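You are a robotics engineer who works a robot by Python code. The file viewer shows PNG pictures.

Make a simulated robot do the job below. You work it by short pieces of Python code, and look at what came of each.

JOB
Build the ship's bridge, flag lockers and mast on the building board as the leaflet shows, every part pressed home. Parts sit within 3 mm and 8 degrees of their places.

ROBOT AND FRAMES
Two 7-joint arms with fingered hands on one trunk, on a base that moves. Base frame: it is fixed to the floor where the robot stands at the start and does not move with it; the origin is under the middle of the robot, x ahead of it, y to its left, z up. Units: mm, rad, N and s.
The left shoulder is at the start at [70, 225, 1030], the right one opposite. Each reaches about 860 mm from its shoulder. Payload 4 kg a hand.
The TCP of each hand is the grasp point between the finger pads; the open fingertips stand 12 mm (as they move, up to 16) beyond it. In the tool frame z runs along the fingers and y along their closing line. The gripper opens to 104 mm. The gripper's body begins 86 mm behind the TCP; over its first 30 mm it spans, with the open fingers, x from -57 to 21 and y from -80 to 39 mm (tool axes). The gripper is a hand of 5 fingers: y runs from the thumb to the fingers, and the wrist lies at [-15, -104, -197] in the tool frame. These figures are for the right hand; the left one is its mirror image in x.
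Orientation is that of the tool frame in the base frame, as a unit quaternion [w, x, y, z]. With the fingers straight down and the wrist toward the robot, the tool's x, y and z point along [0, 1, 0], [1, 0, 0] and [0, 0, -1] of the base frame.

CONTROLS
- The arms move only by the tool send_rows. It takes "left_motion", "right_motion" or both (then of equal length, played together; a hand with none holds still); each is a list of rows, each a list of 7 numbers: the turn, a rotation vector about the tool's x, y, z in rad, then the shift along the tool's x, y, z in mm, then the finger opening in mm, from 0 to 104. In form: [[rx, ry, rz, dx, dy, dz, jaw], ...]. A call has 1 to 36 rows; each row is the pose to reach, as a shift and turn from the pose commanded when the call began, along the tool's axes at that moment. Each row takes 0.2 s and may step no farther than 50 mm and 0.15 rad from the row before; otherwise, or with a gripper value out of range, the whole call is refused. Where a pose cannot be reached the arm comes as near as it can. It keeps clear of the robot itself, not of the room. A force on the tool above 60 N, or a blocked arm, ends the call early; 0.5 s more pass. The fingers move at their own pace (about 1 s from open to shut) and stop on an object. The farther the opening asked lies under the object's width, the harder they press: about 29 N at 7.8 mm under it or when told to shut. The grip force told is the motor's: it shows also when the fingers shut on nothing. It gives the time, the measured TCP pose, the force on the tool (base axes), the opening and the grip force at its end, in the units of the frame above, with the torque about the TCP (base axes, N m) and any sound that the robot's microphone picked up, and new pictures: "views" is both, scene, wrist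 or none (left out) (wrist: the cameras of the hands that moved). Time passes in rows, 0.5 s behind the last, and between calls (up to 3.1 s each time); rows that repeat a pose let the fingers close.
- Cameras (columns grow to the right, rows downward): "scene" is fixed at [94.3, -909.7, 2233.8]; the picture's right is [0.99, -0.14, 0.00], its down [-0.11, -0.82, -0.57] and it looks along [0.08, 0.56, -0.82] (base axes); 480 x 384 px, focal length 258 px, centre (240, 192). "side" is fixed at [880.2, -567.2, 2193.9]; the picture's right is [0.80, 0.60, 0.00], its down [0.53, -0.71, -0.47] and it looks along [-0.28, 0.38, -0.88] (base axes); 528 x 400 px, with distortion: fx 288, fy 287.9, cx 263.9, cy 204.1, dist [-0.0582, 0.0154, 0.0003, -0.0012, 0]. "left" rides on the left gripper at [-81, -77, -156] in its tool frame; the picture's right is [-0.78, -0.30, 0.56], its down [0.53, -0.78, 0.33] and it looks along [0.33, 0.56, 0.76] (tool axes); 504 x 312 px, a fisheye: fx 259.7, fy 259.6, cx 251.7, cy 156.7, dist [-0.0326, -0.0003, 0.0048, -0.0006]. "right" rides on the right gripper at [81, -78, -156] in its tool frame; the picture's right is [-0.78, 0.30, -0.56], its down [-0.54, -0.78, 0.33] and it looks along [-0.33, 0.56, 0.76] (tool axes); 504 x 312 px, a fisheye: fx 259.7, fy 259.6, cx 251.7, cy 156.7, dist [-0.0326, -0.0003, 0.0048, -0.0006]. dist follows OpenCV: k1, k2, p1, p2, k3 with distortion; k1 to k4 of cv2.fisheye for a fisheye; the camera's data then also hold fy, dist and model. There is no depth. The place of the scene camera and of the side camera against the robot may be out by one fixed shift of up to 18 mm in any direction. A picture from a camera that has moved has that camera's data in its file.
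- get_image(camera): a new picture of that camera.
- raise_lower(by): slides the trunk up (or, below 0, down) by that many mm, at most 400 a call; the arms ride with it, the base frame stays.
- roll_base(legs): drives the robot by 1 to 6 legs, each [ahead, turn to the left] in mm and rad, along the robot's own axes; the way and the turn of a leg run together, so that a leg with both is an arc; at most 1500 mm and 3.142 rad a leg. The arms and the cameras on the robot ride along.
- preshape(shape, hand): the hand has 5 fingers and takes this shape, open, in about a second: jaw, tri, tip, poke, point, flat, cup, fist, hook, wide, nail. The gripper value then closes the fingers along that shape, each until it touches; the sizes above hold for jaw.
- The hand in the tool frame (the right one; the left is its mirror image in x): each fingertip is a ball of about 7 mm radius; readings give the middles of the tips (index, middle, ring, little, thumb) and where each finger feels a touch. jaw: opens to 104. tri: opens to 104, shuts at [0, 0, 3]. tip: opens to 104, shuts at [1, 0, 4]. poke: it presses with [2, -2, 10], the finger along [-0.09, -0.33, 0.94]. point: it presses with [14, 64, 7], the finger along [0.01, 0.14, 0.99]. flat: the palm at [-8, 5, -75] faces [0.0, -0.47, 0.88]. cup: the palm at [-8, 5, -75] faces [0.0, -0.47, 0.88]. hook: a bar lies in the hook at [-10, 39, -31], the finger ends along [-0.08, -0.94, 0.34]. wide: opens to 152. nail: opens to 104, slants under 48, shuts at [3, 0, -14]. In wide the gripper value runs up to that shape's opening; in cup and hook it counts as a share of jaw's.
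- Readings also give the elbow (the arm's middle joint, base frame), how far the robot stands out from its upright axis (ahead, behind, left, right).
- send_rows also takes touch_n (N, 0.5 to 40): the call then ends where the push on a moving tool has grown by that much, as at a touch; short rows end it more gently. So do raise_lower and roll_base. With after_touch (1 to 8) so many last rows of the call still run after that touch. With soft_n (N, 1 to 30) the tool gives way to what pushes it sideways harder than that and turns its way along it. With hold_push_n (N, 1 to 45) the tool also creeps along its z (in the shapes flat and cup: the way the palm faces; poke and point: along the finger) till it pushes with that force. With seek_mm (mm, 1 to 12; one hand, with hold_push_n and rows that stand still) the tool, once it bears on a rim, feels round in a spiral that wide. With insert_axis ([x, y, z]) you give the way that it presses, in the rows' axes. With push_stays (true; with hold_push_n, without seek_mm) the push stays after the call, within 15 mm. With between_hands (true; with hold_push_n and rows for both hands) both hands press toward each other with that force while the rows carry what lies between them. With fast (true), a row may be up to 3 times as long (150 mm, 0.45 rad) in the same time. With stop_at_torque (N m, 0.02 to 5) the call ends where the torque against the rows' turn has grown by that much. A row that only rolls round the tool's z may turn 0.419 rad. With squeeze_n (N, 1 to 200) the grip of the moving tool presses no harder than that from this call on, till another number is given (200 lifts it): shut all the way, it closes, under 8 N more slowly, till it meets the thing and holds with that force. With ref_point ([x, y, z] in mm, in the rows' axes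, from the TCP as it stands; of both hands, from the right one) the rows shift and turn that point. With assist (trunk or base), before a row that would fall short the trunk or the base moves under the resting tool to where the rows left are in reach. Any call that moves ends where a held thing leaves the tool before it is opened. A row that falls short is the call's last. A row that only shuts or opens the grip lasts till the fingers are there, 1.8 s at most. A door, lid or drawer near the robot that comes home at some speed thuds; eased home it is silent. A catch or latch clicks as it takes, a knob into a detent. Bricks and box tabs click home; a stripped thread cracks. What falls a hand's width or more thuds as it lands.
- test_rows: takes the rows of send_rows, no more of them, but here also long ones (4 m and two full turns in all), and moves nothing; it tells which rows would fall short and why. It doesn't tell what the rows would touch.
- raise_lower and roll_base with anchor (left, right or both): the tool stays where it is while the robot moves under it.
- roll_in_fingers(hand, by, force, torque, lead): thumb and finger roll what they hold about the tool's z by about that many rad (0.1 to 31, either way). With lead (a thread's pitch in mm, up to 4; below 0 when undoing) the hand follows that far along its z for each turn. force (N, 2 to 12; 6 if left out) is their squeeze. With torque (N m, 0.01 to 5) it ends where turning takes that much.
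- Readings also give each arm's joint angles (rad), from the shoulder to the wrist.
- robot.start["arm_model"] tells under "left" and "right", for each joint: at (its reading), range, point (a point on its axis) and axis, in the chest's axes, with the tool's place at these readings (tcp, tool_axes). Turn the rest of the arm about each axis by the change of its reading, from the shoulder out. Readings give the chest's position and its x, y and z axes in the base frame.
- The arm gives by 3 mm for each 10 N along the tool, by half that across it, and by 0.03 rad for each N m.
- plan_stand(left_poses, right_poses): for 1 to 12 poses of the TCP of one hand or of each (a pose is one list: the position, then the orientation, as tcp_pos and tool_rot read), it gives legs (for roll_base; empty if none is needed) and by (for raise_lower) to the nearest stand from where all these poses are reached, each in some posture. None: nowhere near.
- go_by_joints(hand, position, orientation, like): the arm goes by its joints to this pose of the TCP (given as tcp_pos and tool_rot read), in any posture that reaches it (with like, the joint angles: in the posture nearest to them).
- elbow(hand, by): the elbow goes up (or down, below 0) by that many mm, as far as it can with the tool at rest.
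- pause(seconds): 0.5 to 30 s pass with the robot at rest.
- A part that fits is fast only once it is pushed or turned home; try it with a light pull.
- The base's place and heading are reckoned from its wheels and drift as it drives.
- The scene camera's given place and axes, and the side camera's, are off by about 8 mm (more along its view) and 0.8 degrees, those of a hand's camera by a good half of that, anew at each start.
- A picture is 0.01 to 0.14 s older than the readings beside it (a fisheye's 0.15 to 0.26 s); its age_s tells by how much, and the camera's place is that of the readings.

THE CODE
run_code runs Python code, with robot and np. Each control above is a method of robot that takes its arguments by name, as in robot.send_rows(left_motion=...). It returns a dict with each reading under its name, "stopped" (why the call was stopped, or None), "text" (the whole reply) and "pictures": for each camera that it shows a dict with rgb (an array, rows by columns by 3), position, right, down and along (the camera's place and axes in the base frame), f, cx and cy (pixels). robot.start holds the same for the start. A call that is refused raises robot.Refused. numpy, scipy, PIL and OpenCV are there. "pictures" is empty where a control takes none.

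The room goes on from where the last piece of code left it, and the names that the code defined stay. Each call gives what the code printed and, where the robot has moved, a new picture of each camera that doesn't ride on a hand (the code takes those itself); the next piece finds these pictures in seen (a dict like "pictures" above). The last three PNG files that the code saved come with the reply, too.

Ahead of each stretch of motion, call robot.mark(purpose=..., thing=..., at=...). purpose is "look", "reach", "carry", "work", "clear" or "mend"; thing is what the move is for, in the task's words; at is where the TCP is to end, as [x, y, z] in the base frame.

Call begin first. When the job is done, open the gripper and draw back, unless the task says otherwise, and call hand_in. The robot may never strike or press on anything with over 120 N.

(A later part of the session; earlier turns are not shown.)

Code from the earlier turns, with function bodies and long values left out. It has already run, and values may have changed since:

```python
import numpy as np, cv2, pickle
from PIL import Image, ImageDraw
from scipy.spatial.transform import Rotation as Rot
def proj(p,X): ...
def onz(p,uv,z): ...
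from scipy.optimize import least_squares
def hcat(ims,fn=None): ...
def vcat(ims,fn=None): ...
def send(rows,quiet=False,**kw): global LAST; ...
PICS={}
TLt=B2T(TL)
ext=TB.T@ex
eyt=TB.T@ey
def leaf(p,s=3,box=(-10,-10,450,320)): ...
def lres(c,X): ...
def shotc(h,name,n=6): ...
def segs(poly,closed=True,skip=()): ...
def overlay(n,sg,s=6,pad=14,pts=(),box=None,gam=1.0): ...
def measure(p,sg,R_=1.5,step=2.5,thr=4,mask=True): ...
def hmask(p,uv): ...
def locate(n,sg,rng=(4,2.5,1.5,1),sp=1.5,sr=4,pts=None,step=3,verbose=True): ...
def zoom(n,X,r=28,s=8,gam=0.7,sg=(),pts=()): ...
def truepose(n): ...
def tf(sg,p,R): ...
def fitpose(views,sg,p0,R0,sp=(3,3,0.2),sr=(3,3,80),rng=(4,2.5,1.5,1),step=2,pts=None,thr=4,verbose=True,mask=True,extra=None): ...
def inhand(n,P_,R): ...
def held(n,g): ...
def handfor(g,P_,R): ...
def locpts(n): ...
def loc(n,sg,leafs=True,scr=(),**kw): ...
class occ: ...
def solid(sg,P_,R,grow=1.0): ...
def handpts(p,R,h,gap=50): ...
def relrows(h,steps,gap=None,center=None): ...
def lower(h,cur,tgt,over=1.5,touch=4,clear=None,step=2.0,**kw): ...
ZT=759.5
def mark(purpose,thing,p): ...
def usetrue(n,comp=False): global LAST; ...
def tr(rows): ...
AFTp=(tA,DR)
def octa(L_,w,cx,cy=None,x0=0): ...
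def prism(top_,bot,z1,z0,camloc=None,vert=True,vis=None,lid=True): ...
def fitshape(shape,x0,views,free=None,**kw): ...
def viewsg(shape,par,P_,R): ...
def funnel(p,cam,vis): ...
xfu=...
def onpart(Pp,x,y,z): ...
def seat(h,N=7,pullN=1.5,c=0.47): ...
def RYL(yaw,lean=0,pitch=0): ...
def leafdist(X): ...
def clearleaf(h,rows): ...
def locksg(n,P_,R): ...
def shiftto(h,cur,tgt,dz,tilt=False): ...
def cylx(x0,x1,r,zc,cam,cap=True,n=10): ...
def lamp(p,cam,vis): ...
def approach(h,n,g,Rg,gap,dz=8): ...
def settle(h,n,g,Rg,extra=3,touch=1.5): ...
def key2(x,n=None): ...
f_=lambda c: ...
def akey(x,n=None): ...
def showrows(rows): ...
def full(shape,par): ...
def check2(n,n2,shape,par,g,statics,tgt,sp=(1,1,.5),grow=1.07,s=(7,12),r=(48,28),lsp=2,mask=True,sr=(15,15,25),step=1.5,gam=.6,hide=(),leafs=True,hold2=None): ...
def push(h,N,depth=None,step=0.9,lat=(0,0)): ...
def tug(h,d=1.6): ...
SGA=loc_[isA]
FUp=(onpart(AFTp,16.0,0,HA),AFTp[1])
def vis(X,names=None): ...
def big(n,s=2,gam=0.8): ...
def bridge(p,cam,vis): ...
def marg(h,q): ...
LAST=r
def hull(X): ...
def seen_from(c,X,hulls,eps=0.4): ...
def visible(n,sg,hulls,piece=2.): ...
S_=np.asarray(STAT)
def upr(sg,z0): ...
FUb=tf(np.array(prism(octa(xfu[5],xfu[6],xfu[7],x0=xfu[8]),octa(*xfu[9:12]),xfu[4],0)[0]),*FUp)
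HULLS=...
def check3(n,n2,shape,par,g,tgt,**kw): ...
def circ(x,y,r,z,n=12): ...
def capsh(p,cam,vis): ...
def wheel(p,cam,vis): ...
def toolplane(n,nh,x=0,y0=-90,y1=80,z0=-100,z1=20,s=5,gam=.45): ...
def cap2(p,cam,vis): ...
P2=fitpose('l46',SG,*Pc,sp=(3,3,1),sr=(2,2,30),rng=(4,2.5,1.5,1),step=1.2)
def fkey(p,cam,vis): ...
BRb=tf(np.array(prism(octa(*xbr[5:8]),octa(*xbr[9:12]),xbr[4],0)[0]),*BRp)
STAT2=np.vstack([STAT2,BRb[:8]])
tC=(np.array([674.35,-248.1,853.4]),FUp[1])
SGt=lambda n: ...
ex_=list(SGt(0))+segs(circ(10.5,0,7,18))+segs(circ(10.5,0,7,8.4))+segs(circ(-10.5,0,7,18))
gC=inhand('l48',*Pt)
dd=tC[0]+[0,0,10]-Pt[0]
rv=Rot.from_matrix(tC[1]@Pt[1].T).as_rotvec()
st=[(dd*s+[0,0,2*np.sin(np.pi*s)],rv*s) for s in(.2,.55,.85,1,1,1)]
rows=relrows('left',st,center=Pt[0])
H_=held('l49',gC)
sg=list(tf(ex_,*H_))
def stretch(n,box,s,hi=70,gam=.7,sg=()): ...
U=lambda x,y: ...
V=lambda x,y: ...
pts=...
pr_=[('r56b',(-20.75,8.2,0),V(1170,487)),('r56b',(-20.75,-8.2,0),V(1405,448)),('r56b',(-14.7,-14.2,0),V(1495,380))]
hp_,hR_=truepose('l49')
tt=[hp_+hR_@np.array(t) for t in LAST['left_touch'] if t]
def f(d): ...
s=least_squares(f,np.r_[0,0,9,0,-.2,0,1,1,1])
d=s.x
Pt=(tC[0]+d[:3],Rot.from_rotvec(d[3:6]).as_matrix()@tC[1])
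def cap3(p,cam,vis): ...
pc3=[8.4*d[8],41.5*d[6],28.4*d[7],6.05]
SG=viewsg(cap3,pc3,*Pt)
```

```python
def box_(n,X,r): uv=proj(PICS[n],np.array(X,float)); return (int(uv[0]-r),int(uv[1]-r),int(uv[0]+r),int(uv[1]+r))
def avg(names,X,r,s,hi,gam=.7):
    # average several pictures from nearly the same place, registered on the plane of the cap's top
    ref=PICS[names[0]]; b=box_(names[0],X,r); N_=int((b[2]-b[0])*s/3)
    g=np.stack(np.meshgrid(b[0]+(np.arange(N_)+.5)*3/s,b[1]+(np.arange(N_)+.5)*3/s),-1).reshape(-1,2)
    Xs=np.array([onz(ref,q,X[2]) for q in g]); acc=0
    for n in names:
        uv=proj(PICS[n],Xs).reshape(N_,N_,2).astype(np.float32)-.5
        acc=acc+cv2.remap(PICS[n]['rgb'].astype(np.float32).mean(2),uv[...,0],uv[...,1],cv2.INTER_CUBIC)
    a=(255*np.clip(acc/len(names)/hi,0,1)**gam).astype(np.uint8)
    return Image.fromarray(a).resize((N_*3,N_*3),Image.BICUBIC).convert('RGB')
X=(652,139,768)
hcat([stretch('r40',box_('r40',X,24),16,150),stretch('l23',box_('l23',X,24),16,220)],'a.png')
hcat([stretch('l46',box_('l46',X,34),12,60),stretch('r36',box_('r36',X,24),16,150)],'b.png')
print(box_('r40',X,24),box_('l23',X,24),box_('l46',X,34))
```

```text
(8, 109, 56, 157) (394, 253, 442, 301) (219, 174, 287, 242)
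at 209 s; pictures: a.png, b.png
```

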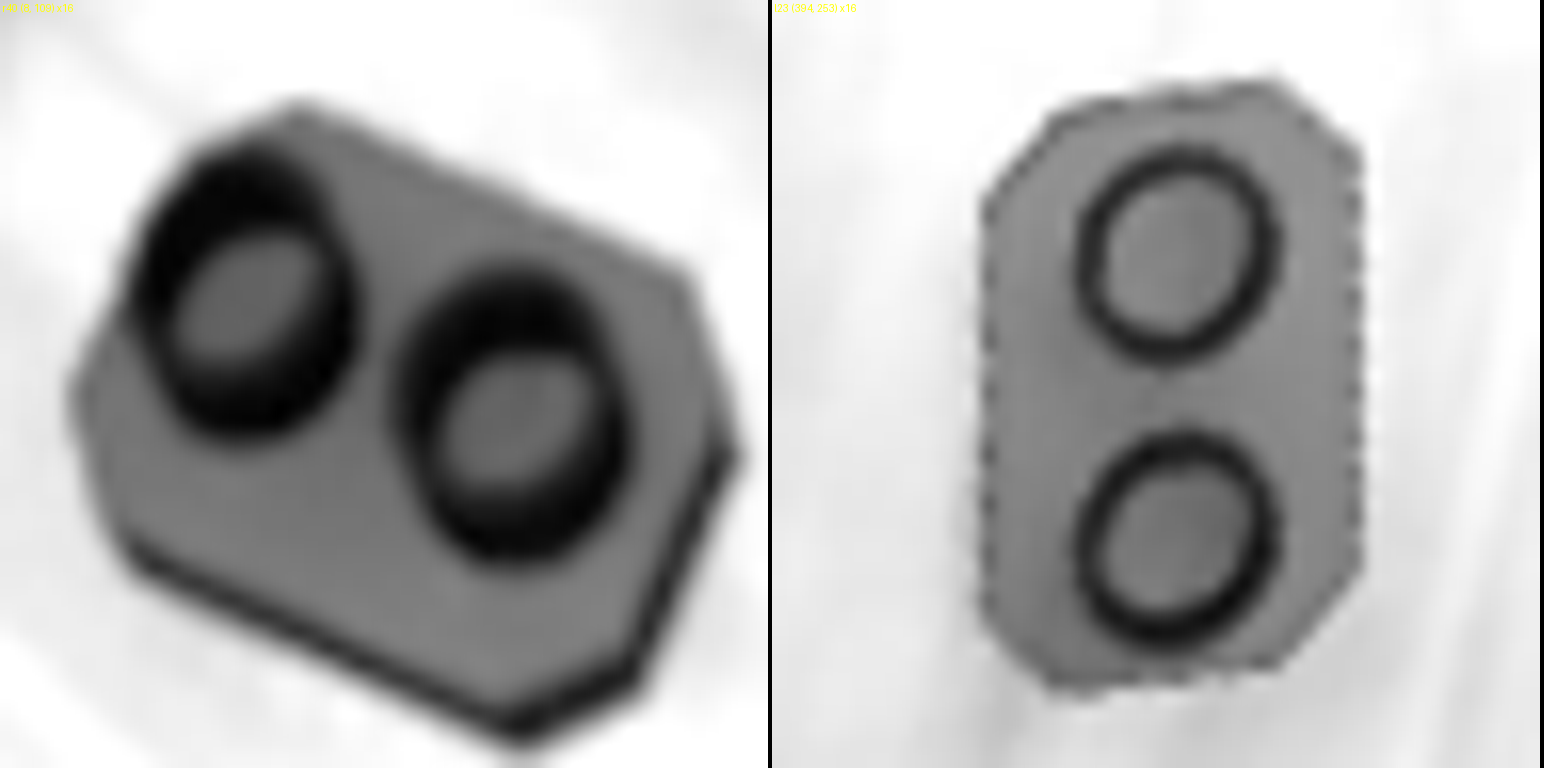

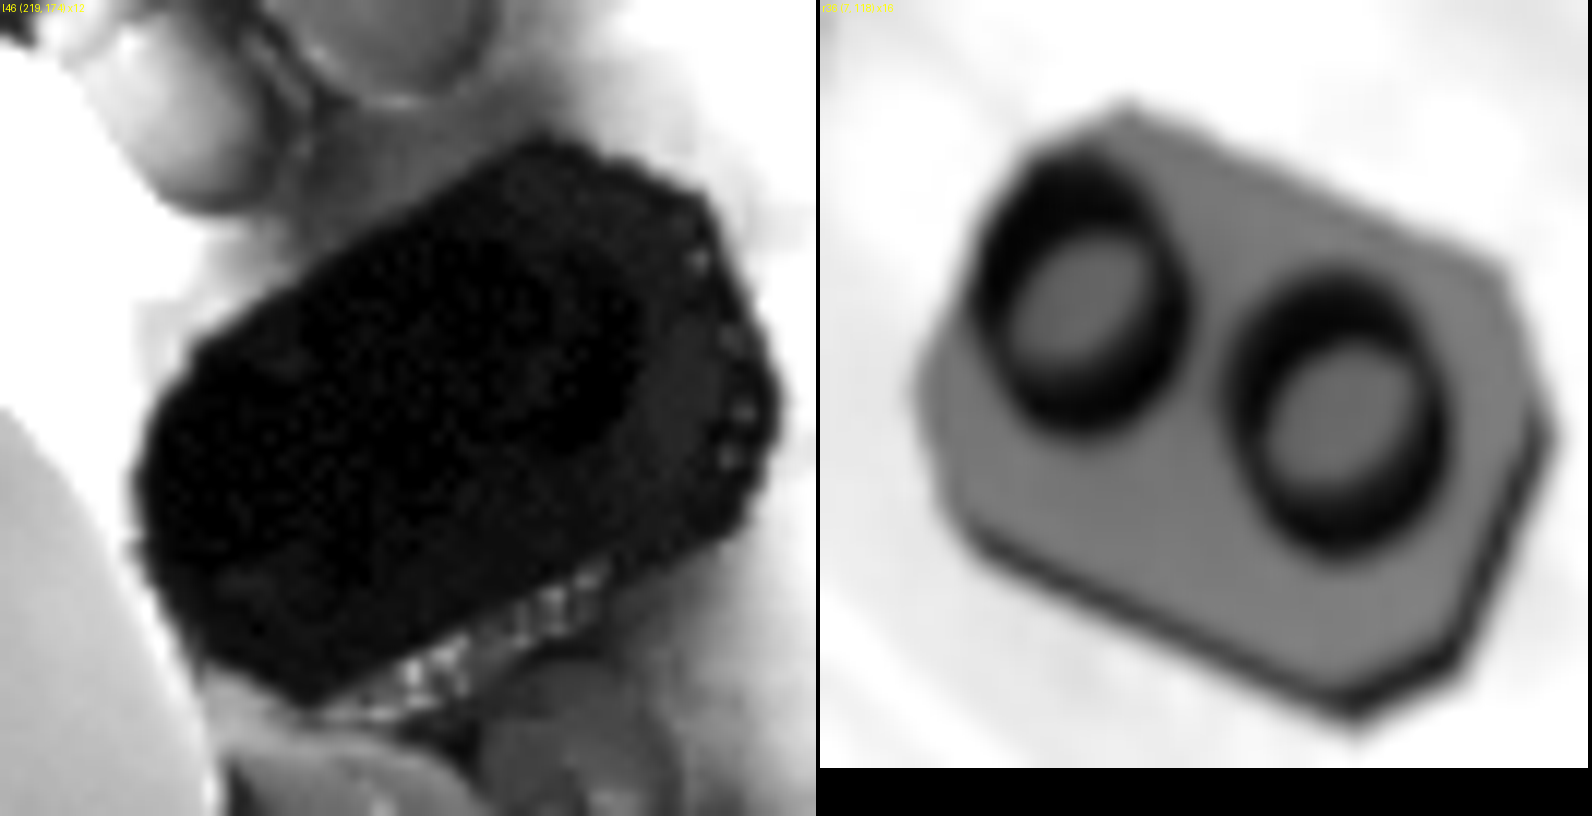

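```python
def arc(x,r,z,a0,a1,n=6):
    a=np.linspace(a0,a1,n+1); P_=np.c_[x+r*np.cos(a),r*np.sin(a),np.full(n+1,z)]; return [(P_[i],P_[i+1]) for i in range(n)]
def cap4(p,cam,vis):
    H,L_,w,c_,tp,rx,ro,ri,rh,fl=p
    if vis is None:
        cam=np.array([0,0,300.]) if cam is None else cam
        _,v=prism(octa(L_,w,c_),octa(L_+2*tp,w+2*tp,c_),H,0,cam); vis=(v,cam)
    v,cam=vis
    sg,_=prism(octa(L_,w,c_),octa(L_+2*tp,w+2*tp,c_),H,0,None,vis=v,vert=False)
    for s in(-1,1):
        d=cam-[s*rx,0,H]; a=np.arctan2(d[1],d[0]); k=np.hypot(d[0],d[1])/d[2]
        sg+=arc(s*rx,ro,H,a-1.45,a+1.45)+arc(s*rx,ro,H+rh,a+np.pi-1.45,a+np.pi+1.45)
        b=np.arccos(min(.9,k*8/2/6))*.85
        sg+=arc(s*rx,ri,H+rh,a-b,a+b,4)+arc(s*rx,ri,H+fl,a+np.pi-b,a+np.pi+b,4)
    return sg,vis
x0=np.array([651.9,138.7,ZT,12.3,8.4,41.5,28.4,6,0,10.3,7.4,6,8.5,0.5])
xc4,mc4=fitshape(cap4,x0,['r40','l23','l10','r36','r38','l0'],free=[0,1,3,4,5,6,7,8,9,10,11,12,13],rng=(1.5,1,1,.8),step=1.2)
hcat([stretch(n,box_(n,X,24),11,hi,sg=mc4(xc4,n)) for n,hi in(('r40',150),('l23',220),('l0',150))],'a.png')
SG=viewsg(cap4,xc4[4:],*P2)
P2b=fitpose('l46',SG,*P2,sp=(3,3,3),sr=(2,2,30),rng=(2,1.5,1),step=1.2,thr=2); print(inhand('l46',*P2b)[0])
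stretch('l46',box_('l46',X,34),12,60,sg=tf(SG('l46'),*P2b)).save('b.png')
```

```text
fit [652.33 139.02 759.5   12.27   7.93  41.61  27.73   5.76   0.12  10.04   7.3    5.71   8.51   0.23] n [222, 123, 125, 188, 194, 87] med [0.09, 0.29, 0.25, 0.08, 0.1, 0.18]
pose [653.84 140.8  762.71] ypr [12.2  -0.01 -0.04] d [ 1.14  1.51  3.74 -0.5  -0.18 -9.36] sd [0.3  0.35 0.69 1.98 1.98 8.68] [(104, 0.16)]
[-1.26 -3.16  8.52]
at 209 s; pictures: a.png, b.png
```

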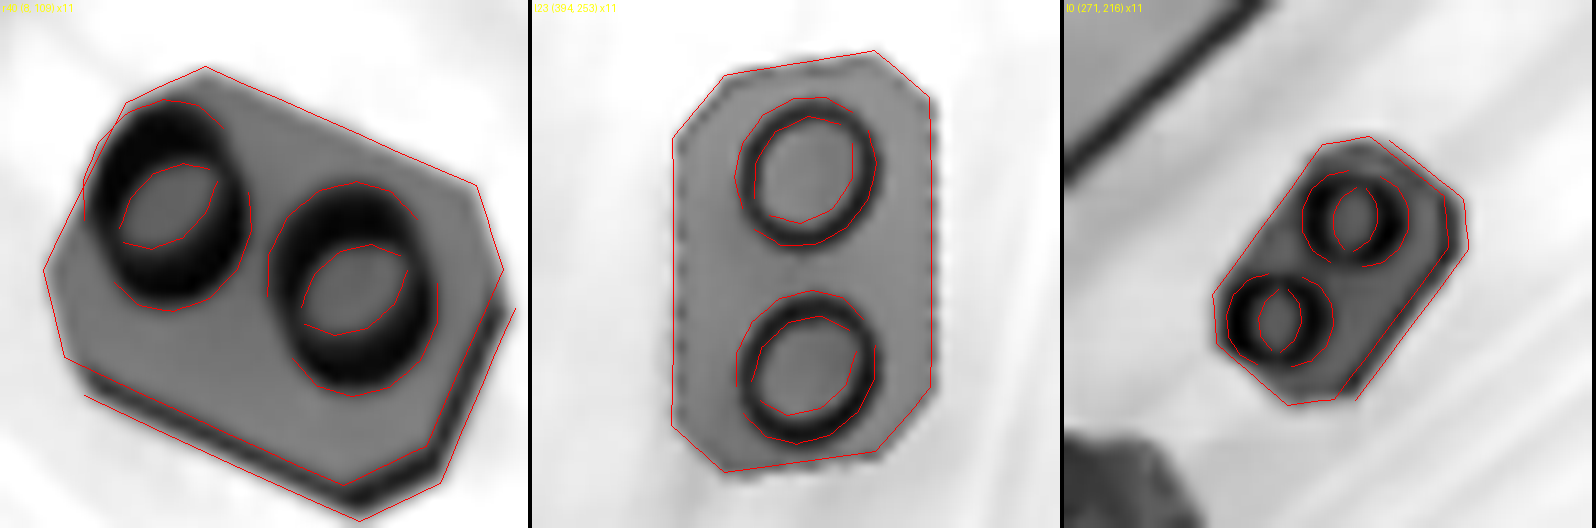

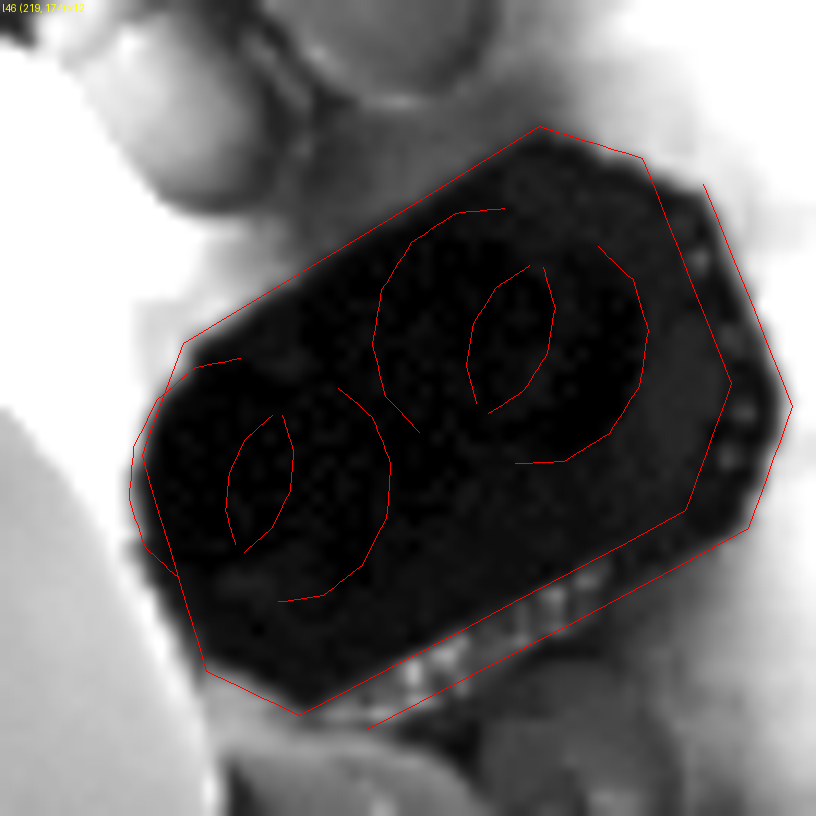

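```python
pc4=np.array([8.0,42.3,28.3,5.9,0,10.15,7.4,5.8,8.6,0.2])
def tipmask(nh,n):
    """outlines of the fingertips and last links of the hand in picture nh, as point sets"""
    hp_,hR_=truepose(nh); T=PICS[nh]['tips']; out=[]
    sph=np.array([[np.cos(a)*np.cos(b),np.sin(a)*np.cos(b),np.sin(b)] for a in np.arange(8)*np.pi/4 for b in(-1,-.4,.4,1)])
    for i,sg_ in((0,1),(1,1),(4,-1)):
        t=T[i]; out.append(np.vstack([t+sph*8.3,t+[0,sg_*12,-18]+sph*9.5,t+[0,sg_*24,-45]+sph*10])@hR_.T+hp_)
    return out
UL=lambda P_:np.array([[232+x/15,180+y/15] for x,y in P_])
mL=[UL([(0,150),(120,100),(230,300),(190,430),(110,440),(0,340)]),UL([(120,100),(420,20),(540,130),(520,200),(380,310),(260,310)]),UL([(0,570),(180,530),(380,400),(470,420),(560,520),(560,640),(480,870),(0,870)])]
res=[]
for z0,ro_,pi_ in [(6,-15,0),(8,-12,0),(10,-18,0),(7,-15,-6),(7,-15,6)]:
    P0=(tC[0]+[-1.6,-1.5,z0],Rot.from_rotvec(np.radians([pi_,ro_,-2])).as_matrix()@tC[1])
    # slide along the left camera's ray so that the bow corner stays where it is seen
    X0=P0[0]+P0[1]@[21,-8.2,8]; X1=onz(PICS['l49b'],(232+822/15,180+415/15),X0[2]); P0=(P0[0]+X1-X0,P0[1])
    SG=viewsg(cap4,pc4,*P0)
    with occ('l49b',*mL): Pq=fitpose('l49b',SG,*P0,sp=(4,4,4),sr=(100,100,100),rng=(2.5,2,1.5,1,1),step=1,thr=2.5,verbose=False)
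    M=measure(PICS['l49b'],tf(SG('l49b'),*Pq),1,1,2.5)
    print(Pq[0]-tC[0],np.degrees(Rot.from_matrix(Pq[1]@tC[1].T).as_rotvec()),inhand('l49',*Pq)[0],[(Pq[1].T@(t-Pq[0])).round(1) for t in tt]); res.append(Pq)
Pq=res[0]; SG=viewsg(cap4,pc4,*Pq)
hcat([overlay('l49b',tf(SG('l49b'),*Pq),14,box=(232,180,298,238),gam=.45),overlay('r56b',list(tf(SG('r56b'),*Pq))+list(FUb[:8]),22,box=(86,30,116,66),gam=.33)],'a.png')
```

```text
[-0.75 -1.7   5.93] [ -2.63 -21.53   0.47] [-0.77 -2.99 20.49] [array([ 7.5,  7.5, 18.1]), array([-11.5,   6.2,  18.5]), array([ 1. , -5.7, 17.9])]
[-0.96 -1.75  5.34] [ -1.71 -19.99   0.93] [-0.74 -2.63 21.  ] [array([ 7.9,  7.6, 18.2]), array([-11.1,   6.4,  19. ]), array([ 1.3, -5.6, 18.6])]
[-0.64 -1.37  7.07] [ -3.05 -21.94   0.18] [-1.08 -3.42 19.42] [array([ 7. ,  7.9, 17.2]), array([-12. ,   6.6,  17.4]), array([ 0.6, -5.3, 16.9])]
[-0.71 -1.68  6.13] [ -2.95 -21.88   0.35] [-0.79 -3.09 20.31] [array([ 7.4,  7.5, 18. ]), array([-11.6,   6.2,  18.3]), array([ 0.8, -5.7, 17.7])]
[-0.83 -1.66  5.59] [ -1.64 -20.33   1.06] [-0.83 -2.82 20.79] [array([ 7.8,  7.6, 18.1]), array([-11.2,   6.5,  18.8]), array([ 1.2, -5.5, 18.3])]
at 209 s; pictures: a.png
```

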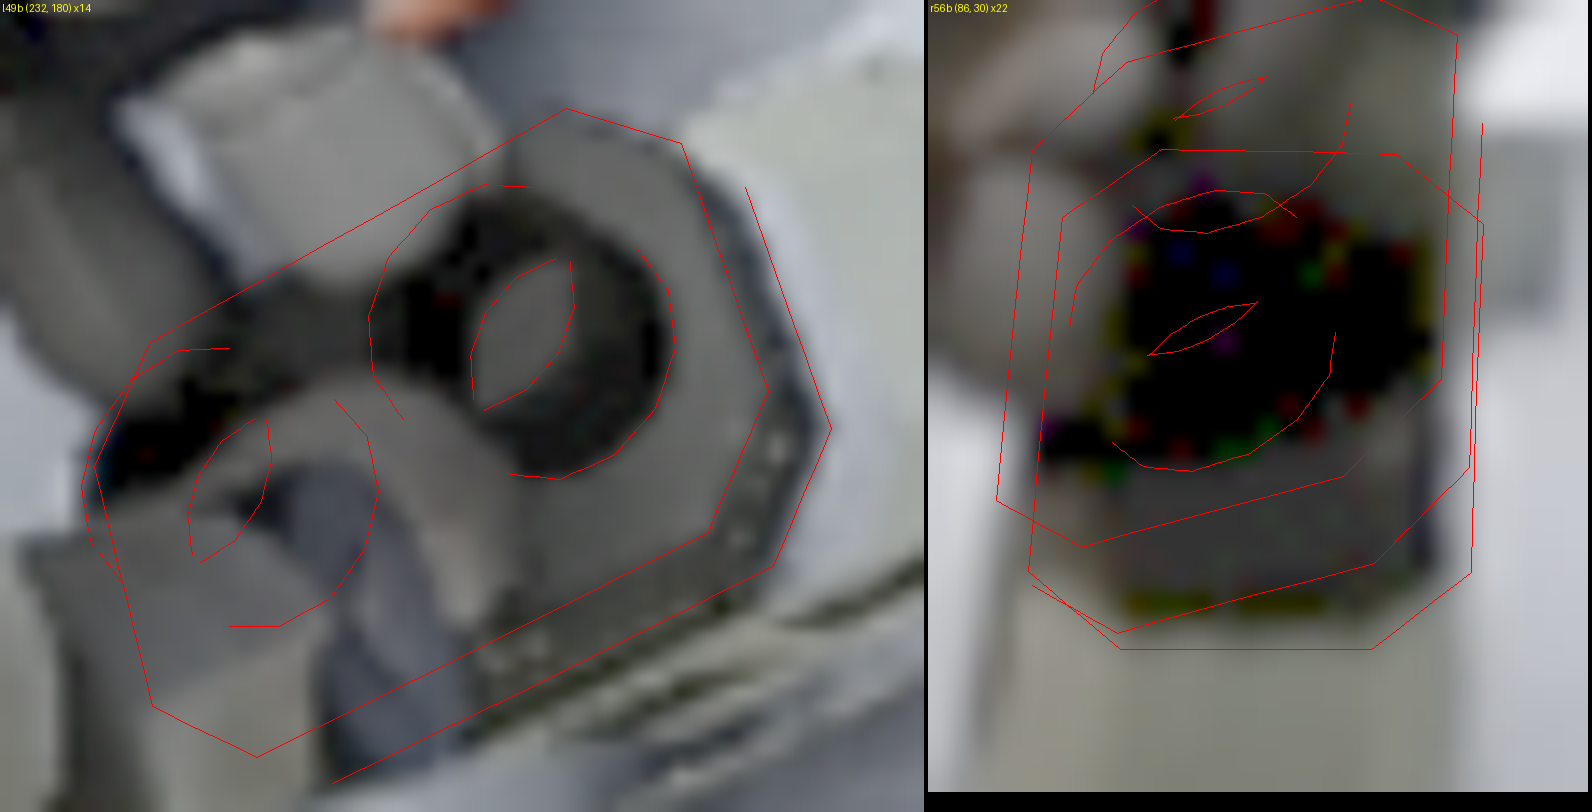

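```python
Pt=(tC[0]+[-0.65,-1.4,7.1],Rot.from_rotvec(np.radians([-1.8,-20.5,0.5])).as_matrix()@tC[1]); gC=inhand('l49',*Pt); print(gC)
usetrue('l49')
dd=tC[0]+[0,0,8]-Pt[0]; rv=Rot.from_matrix(tC[1]@Pt[1].T).as_rotvec()
st=[(dd*s+[0,0,1.5*np.sin(np.pi*s)],rv*s) for s in(.15,.42,.7,.92,1,1,1)]
rows=relrows('left',st,center=Pt[0])
mark('mend','funnel cap',handfor(gC,tC[0]+[0,0,8],tC[1])[0]); r=send(rows)
def capcheck(a,b,g):
    shotc('left',a,16); shotc('right',b,20)
    A=full(cap4,pc4)
    with occ(a,solid(A,*held(a,g),1.15)): loc(a,visible(a,STAT2,HULLS),sp=2)
    with occ(b,solid(A,*held(a,g),1.15),*handpts(*truepose(a),'left',14)): loc(b,visible(b,STAT2,HULLS),sp=2)
    H_=held(a,g); print('held',H_[0]-tC[0],np.degrees(Rot.from_matrix(H_[1]@tC[1].T).as_rotvec()))
    SG=viewsg(cap4,pc4,*H_)
    with occ(a,*mL): Pq=fitpose(a,SG,*H_,sp=(2,2,1.5),sr=(50,50,50),rng=(2.5,2,1.5,1,1),step=1,thr=2.5,verbose=False)
    print('fit',Pq[0]-tC[0],np.degrees(Rot.from_matrix(Pq[1]@tC[1].T).as_rotvec()),inhand(a,*Pq)[0])
    vcat([hcat([overlay(a,tf(SG(a),*Pq) if o else [],11,box=(232,180,304,238),gam=.45),overlay(b,list(tf(SG(b),*Pq))+list(FUb[:8]) if o else [],16,box=(82,26,120,66),gam=.33)]) for o in(1,0)],'a.png')
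    return Pq
cur=capcheck('l50','r57',gC)
```

```text
(array([-1.05, -3.42, 19.39]), array([[-1.  , -0.02, -0.02],
       [-0.02,  1.  ,  0.08],
       [ 0.02,  0.08, -1.  ]]))
true l49 [ 665.15 -250.37  878.25] [-178.69   15.78    1.1 ]
t 211.1 stopped  
  left T [ 674.57 -250.96  881.4 ] ypr [-179.29   -4.34   -1.18] F [-0.2   0.78 -0.2 ] Fm [0.33 0.38 0.14] gap 9.6 grip 13.0 q [1.154, -0.07, -1.642, 1.208, 1.885, -1.595, -1.843] 
   touch [[-9.6, 3.7, 2.9], [9.2, 4.6, 2.9], None, None, [-0.9, -7.6, 1.7]]
loc l50 leaf 0 screws 7 edges 467 0.12 shift [-1.26  0.77  0.87] [-1.38  1.14 -0.1 ] tcp true [ 672.5  -250.06  881.6 ] read [ 674.57 -250.96  881.4 ] [ 673.95 -250.61  880.52]
loc r57 leaf 21 screws 4 edges 146 0.2 shift [-2.07  0.9   0.52] [ 0.7  -0.57 -0.9 ] tcp true [ 762.98 -490.9   964.44] read [ 765.05 -491.6   964.5 ] [ 764.96 -491.79  963.86]
held [ 0.08 -0.51  8.63] [ 0.07 -0.37  0.15]
fit [ 0.5  -1.56  6.73] [-0.48 -1.37 -0.25] [ 0.04 -3.96 21.23]
at 211 s; pictures: scene, side, a.png
```

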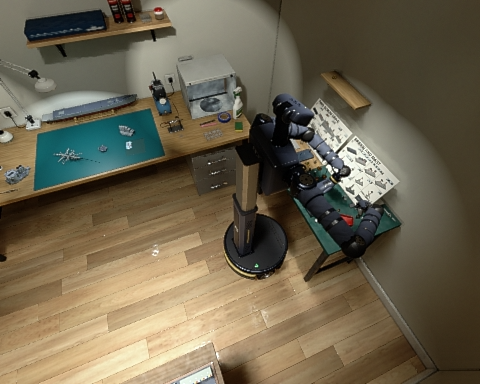

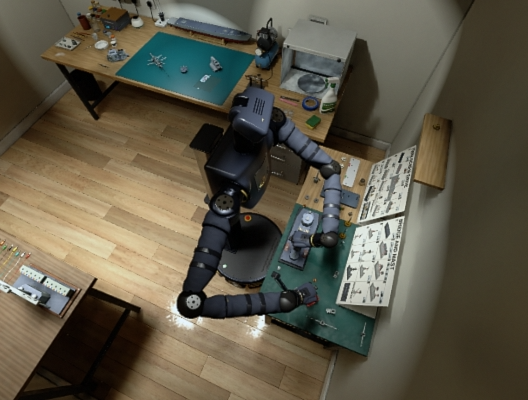

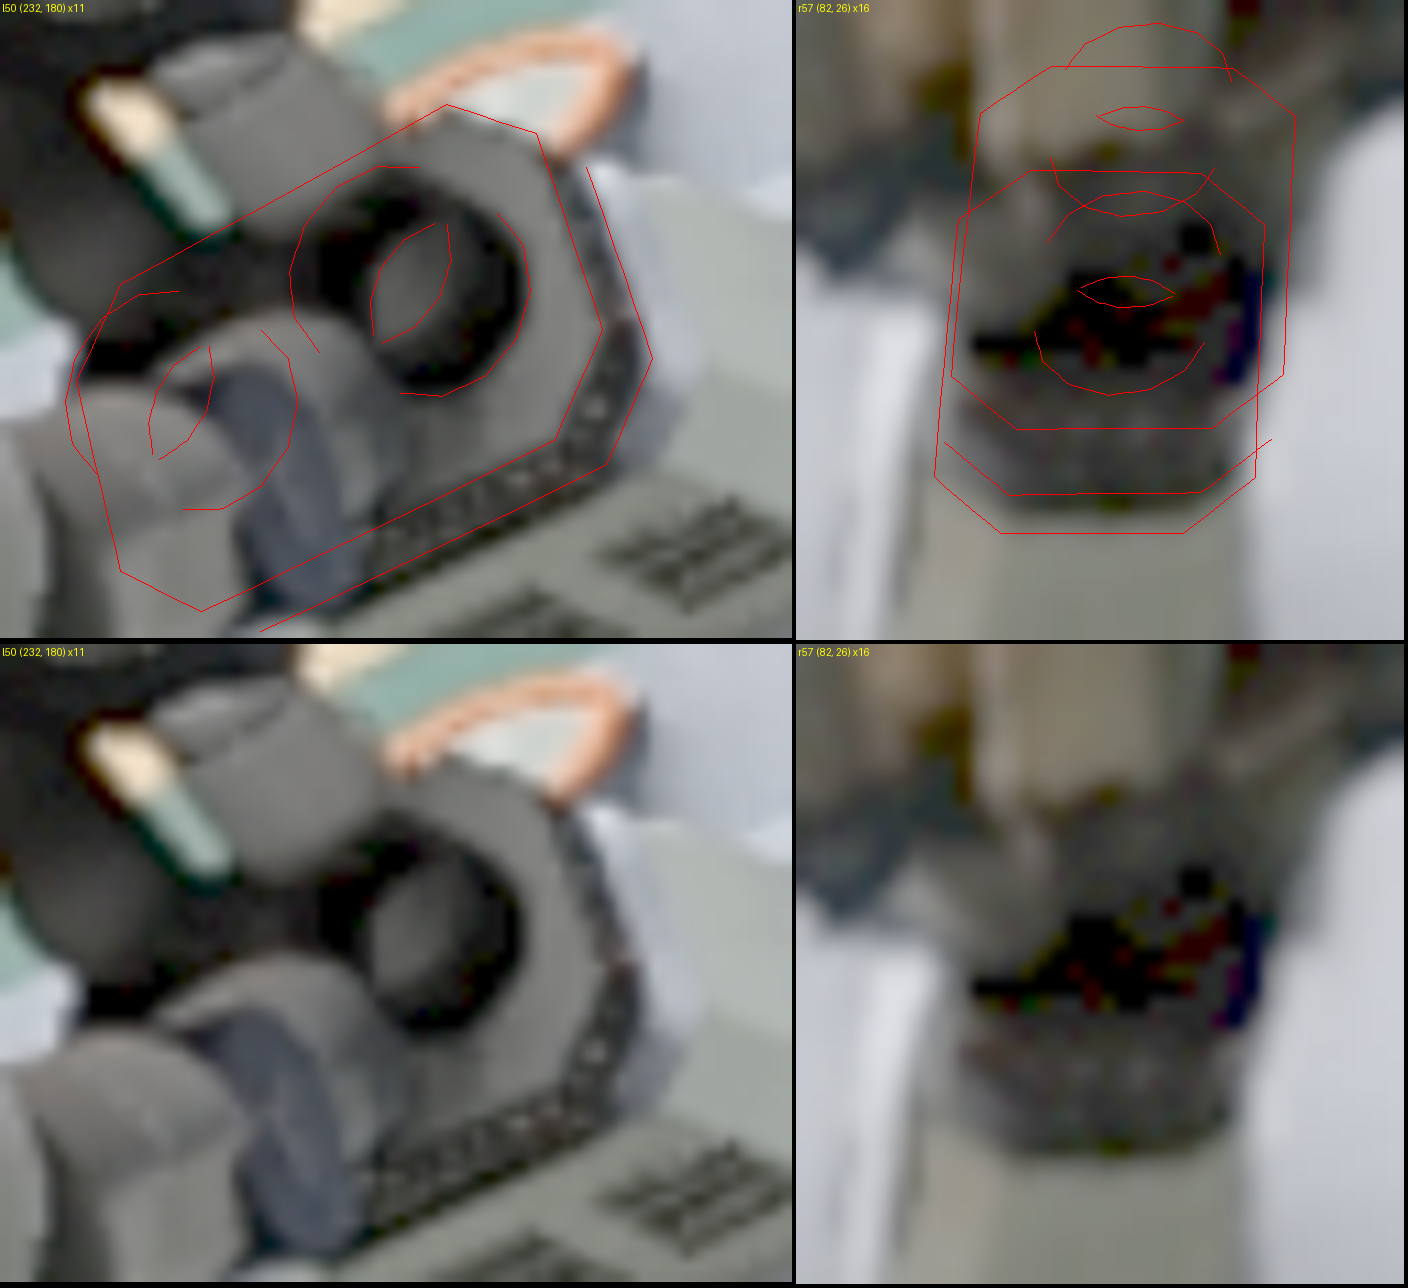

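```python
gC=inhand('l50',*cur); usetrue('l50')
cur=(tC[0]+[0.55,-1.35,7.0],cur[1])
mark('work','funnel cap',handfor(gC,*tC)[0])
r=lower('left',cur,tC,touch=4,over=4.5,clear=1.5,step=1.8)
cur=capcheck('l51','r58',gC)
```

```text
true l50 [ 672.5  -250.06  881.6 ] [-179.25   -4.31   -1.11]
shift [-0.55  1.35 -7.  ] turn [0.48 1.37 0.25]
t 213.1 stopped stopped in row 7 (left hand): the force on the tool changed by as much as was asked; the c HEARD snap
  left T [ 674.41 -249.67  875.  ] ypr [-179.24   -5.55   -1.84] F [-0.47 -0.6   0.3 ] Fm  gap 9.7 grip 13.5 q [1.138, -0.08, -1.644, 1.166, 1.89, -1.613, -1.864] 
   touch [[-8.6, 3.9, 2.8], [8.8, 5.1, 3.1], None, None, [-1.2, -6.8, 3.9]]
loc l51 leaf 0 screws 7 edges 466 0.11 shift [-1.38  1.17 -0.51] [-0.62 -1.97  1.85] tcp true [ 672.34 -249.14  874.76] read [ 674.41 -249.67  875.  ] [ 673.24 -250.03  875.41]
loc r58 leaf 21 screws 3 edges 125 0.19 shift [-1.89  1.34  0.84] [ 0.05  0.02 -0.74] tcp true [ 762.88 -490.83  964.6 ] read [ 764.75 -491.94  964.4 ] [ 764.78 -492.09  963.77]
held [-0.16 -0.39 -0.15] [ 0.16 -0.06 -0.28]
fit [-0.48 -0.59 -1.13] [ 2.08 -1.28 -1.19] [ 0.26 -3.73 22.23]
at 213 s; pictures: scene, side, a.png
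```

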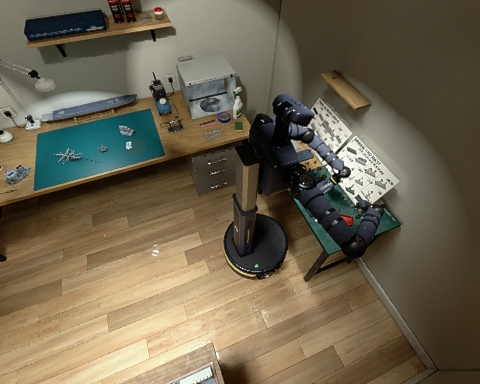

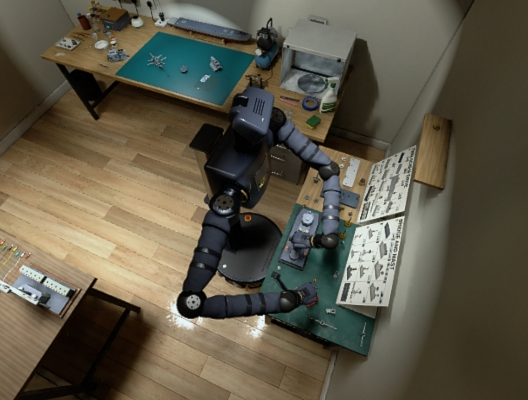

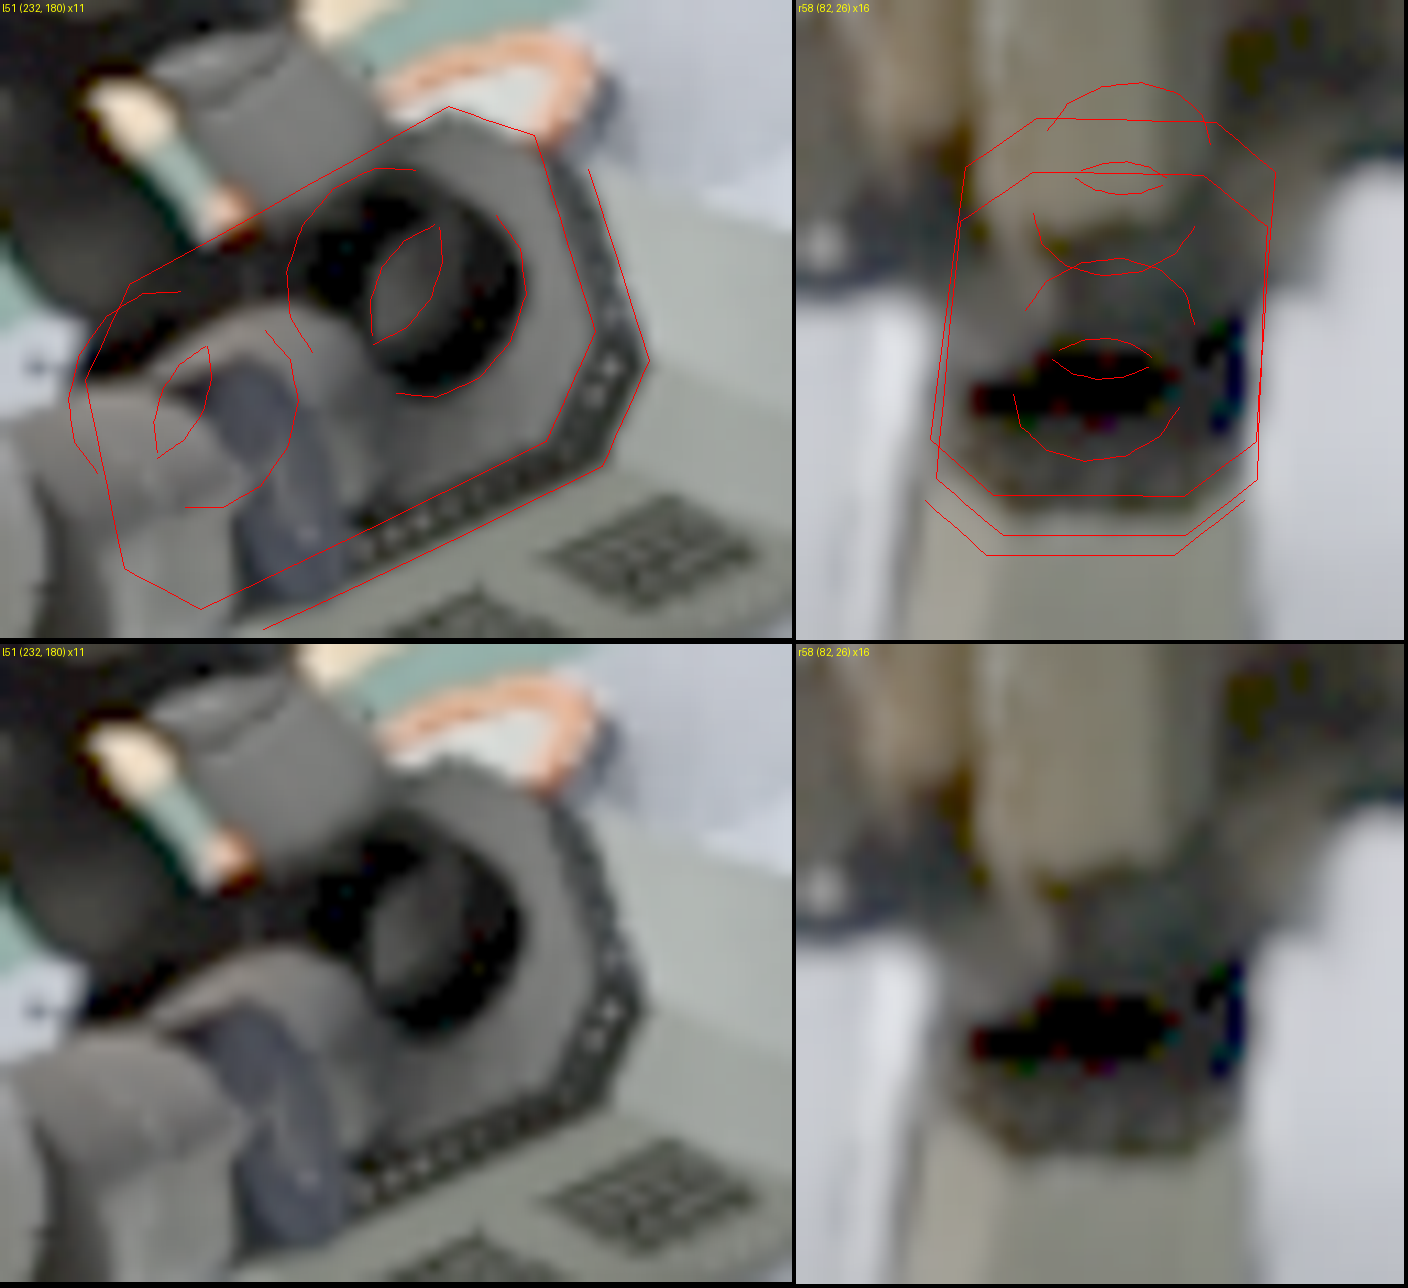

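```python
r=tug('left',1.3); shotc('left','l52')
CAp=tC
def bestleaf(x,y,k=6):
    X=TLt+x*ext+y*eyt; out=[]
    for n,p in PICS.items():
        if 'hand' not in p or (X-p['position'])@p['along']<0: continue
        uv=proj(p,np.array([X+a*ext+b*eyt for a in(-35,35) for b in(-20,20)]))
        if uv.min()<2 or uv[:,0].max()>502 or uv[:,1].max()>310 or hmask(p,uv).min()<0: continue
        out.append((round(float(lres(p,X)),2),n))
    return sorted(out)[::-1][:k]
bl=bestleaf(365,265,10); print(bl)
vcat([Image.fromarray(leaf(PICS[n],13,(312,235,105,55))) for _,n in bl[:2]],'a.png')
```

```text
t 213.9 stopped  HEARD pop
  left T [ 674.03 -248.02  878.  ] ypr [-179.24   -5.55   -1.84] F [ 0.48 -0.13 -0.4 ] Fm [0.46 0.04 0.22] gap 9.7 grip 13.4 q [1.14, -0.077, -1.641, 1.173, 1.892, -1.614, -1.861] 
   touch [[-8.7, 4.0, 2.9], [9.5, 4.3, 2.9], None, None, [0.0, -6.3, 2.9]]
rose [-0.38  1.66  3.  ]
[(1.06, 'r17'), (1.0, 'r18'), (0.86, 'l4'), (0.67, 'r16'), (0.67, 'l6'), (0.63, 'l5'), (0.49, 'r15'), (0.49, 'r14'), (0.49, 'r13'), (0.44, 'r1')]
at 214 s; pictures: scene, side, a.png
```

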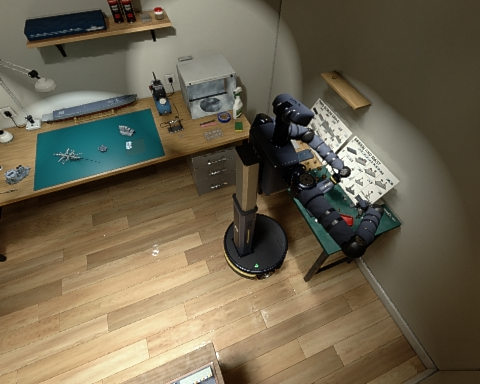

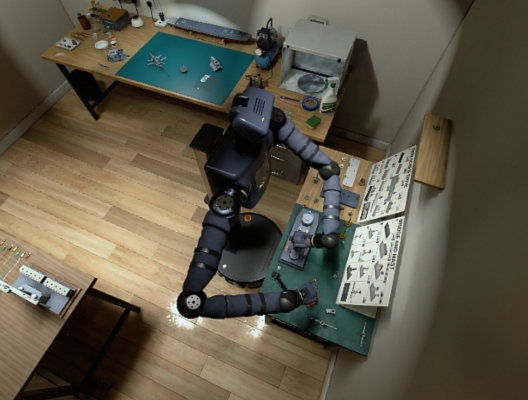

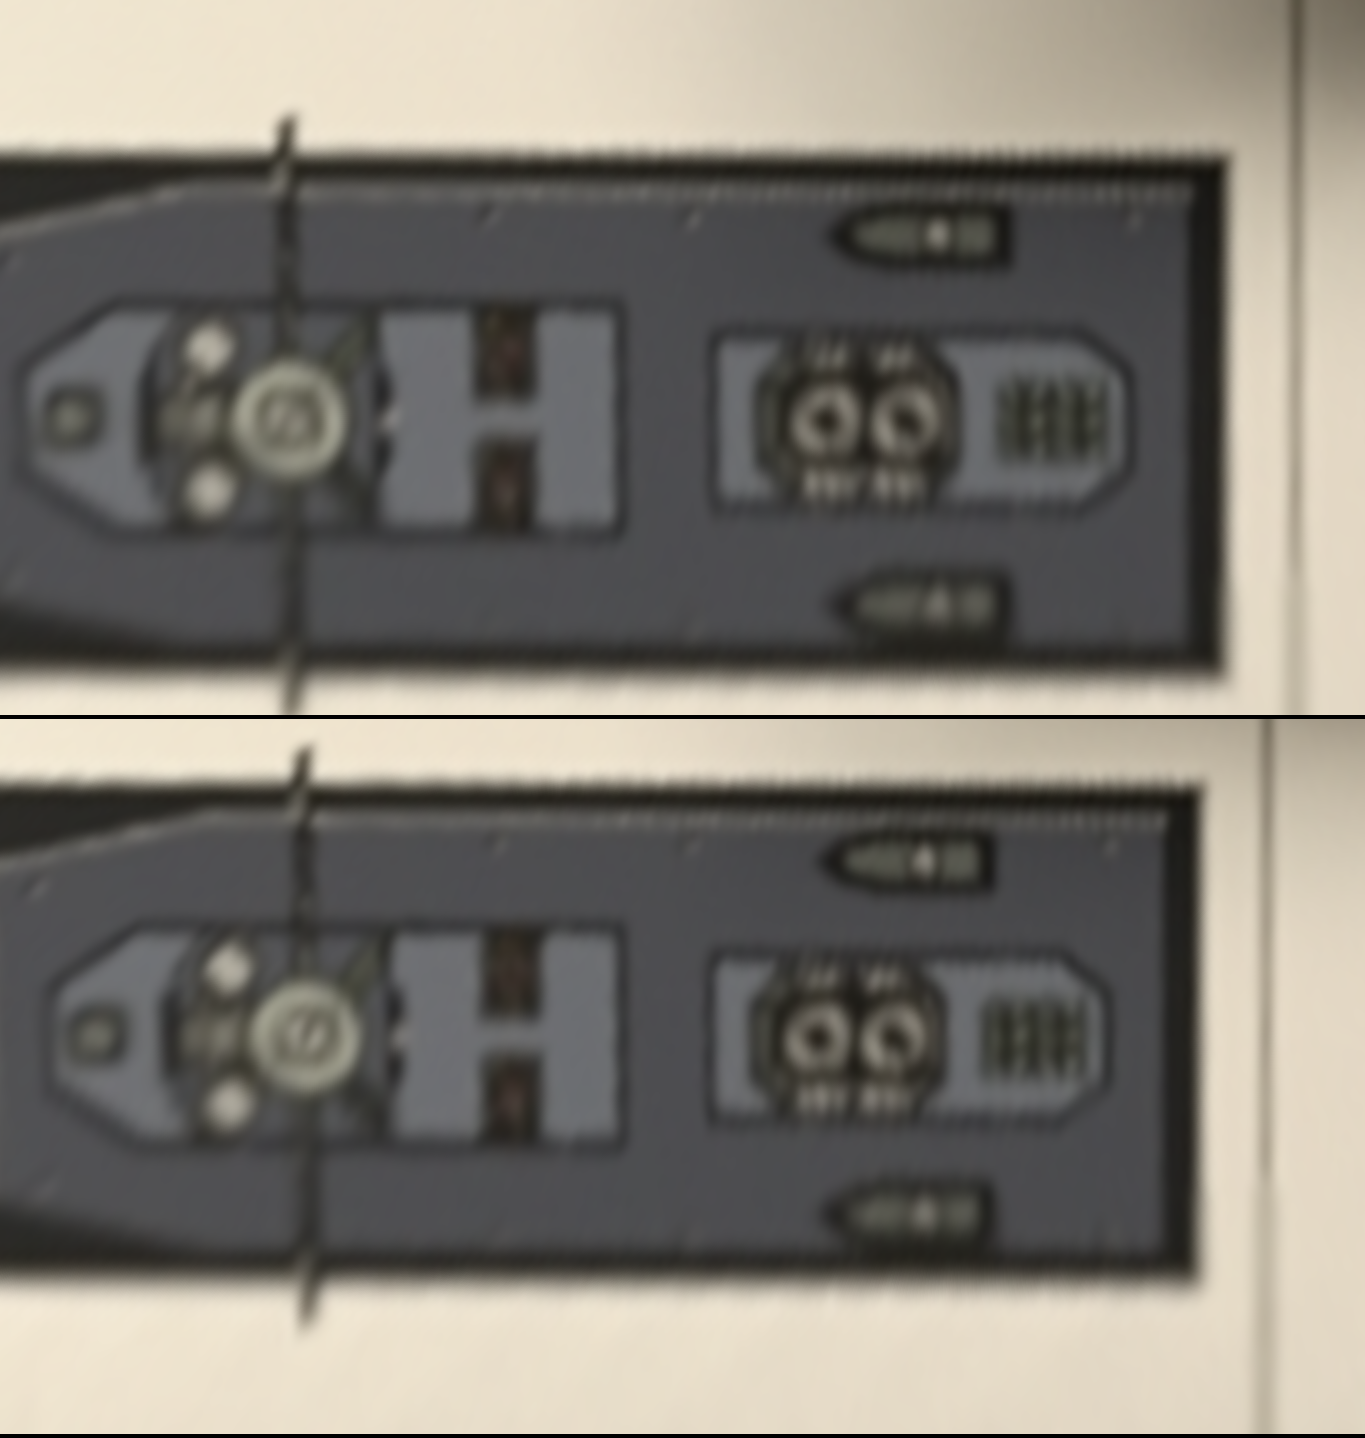

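```python
cur=capcheck('l52','r59',gC)
S0=np.vstack([S_[:12],S_[16:38],S_[48:56],BRb[:8]])
def partpose(ns,shape_sg,Pp,hl):
    out=[]
    for a,b in ns:
        hp_=handpts(*truepose(a),'left',12); So=solid(full(cap4,pc4),*held(a,gC),1.1)
        with occ(a,So),occ(b,So,*hp_):
            for n in(a,b): locate(n,visible(n,S0,HULLS),pts=locpts(n) or None,rng=(1.5,1),verbose=False)
            P_=fitpose([a,b],lambda n:(visible(n,tf(shape_sg(n),*Pp),hl)-Pp[0])@Pp[1],*Pp,sp=(1,1,3),sr=(10,10,10),rng=(3.5,2.5,1.5,1),verbose=False)
        print(a,P_[0]-Pp[0],np.degrees(Rot.from_matrix(P_[1]@Pp[1].T).as_rotvec()))
ns=[('l50','r57'),('l51','r58'),('l52','r59')]
print('deckhouse'); partpose(ns,lambda n:SGA,AFTp,[HULLS[2]])
print('funnel'); partpose(ns,lambda n:viewsg(funnel,xfu[4:],*FUp)(n)[8:-4],FUp,[])
vcat([hcat([zoom(n,AFTp[0]+[0,30,30],60,5,0.6) for n in('l51','l52')]),hcat([zoom(n,AFTp[0]+[0,0,30],40,7,0.6) for n in('r58','r59')])],'b.png')
```

```text
loc l52 leaf 0 screws 7 edges 462 0.12 shift [-1.62  0.18  0.13] [-1.    0.58  0.37] tcp true [ 672.44 -247.88  876.59] read [ 674.03 -248.02  878.  ] [ 674.11 -247.86  876.33]
loc r59 leaf 21 screws 3 edges 136 0.22 shift [-1.99  1.07  0.89] [ 0.38 -0.06 -0.58] tcp true [ 763.16 -490.76  964.64] read [ 765.14 -491.63  964.5 ] [ 765.14 -491.82  963.74]
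held [-0.07  0.86  1.68] [ 0.16 -0.   -0.28]
fit [-0.38  0.25  0.26] [ 0.86 -1.57 -1.08] [ 0.69 -3.78 22.65]
deckhouse
l50 [ 0.07 -0.45  0.48] [-0.33 -0.12 -0.04]
l51 [ 0.07 -0.38  0.53] [-0.25 -0.05 -0.04]
l52 [-0.03 -0.55  0.14] [-0.38 -0.21  0.12]
funnel
l50 [ 0.44 -0.02  0.98] [ 0.04 -0.16  0.2 ]
l51 [ 0.39 -0.02  0.89] [0.18 0.19 0.09]
l52 [0.27 0.31 2.89] [-0.04 -0.02 -0.05]
at 214 s; pictures: a.png, b.png
```

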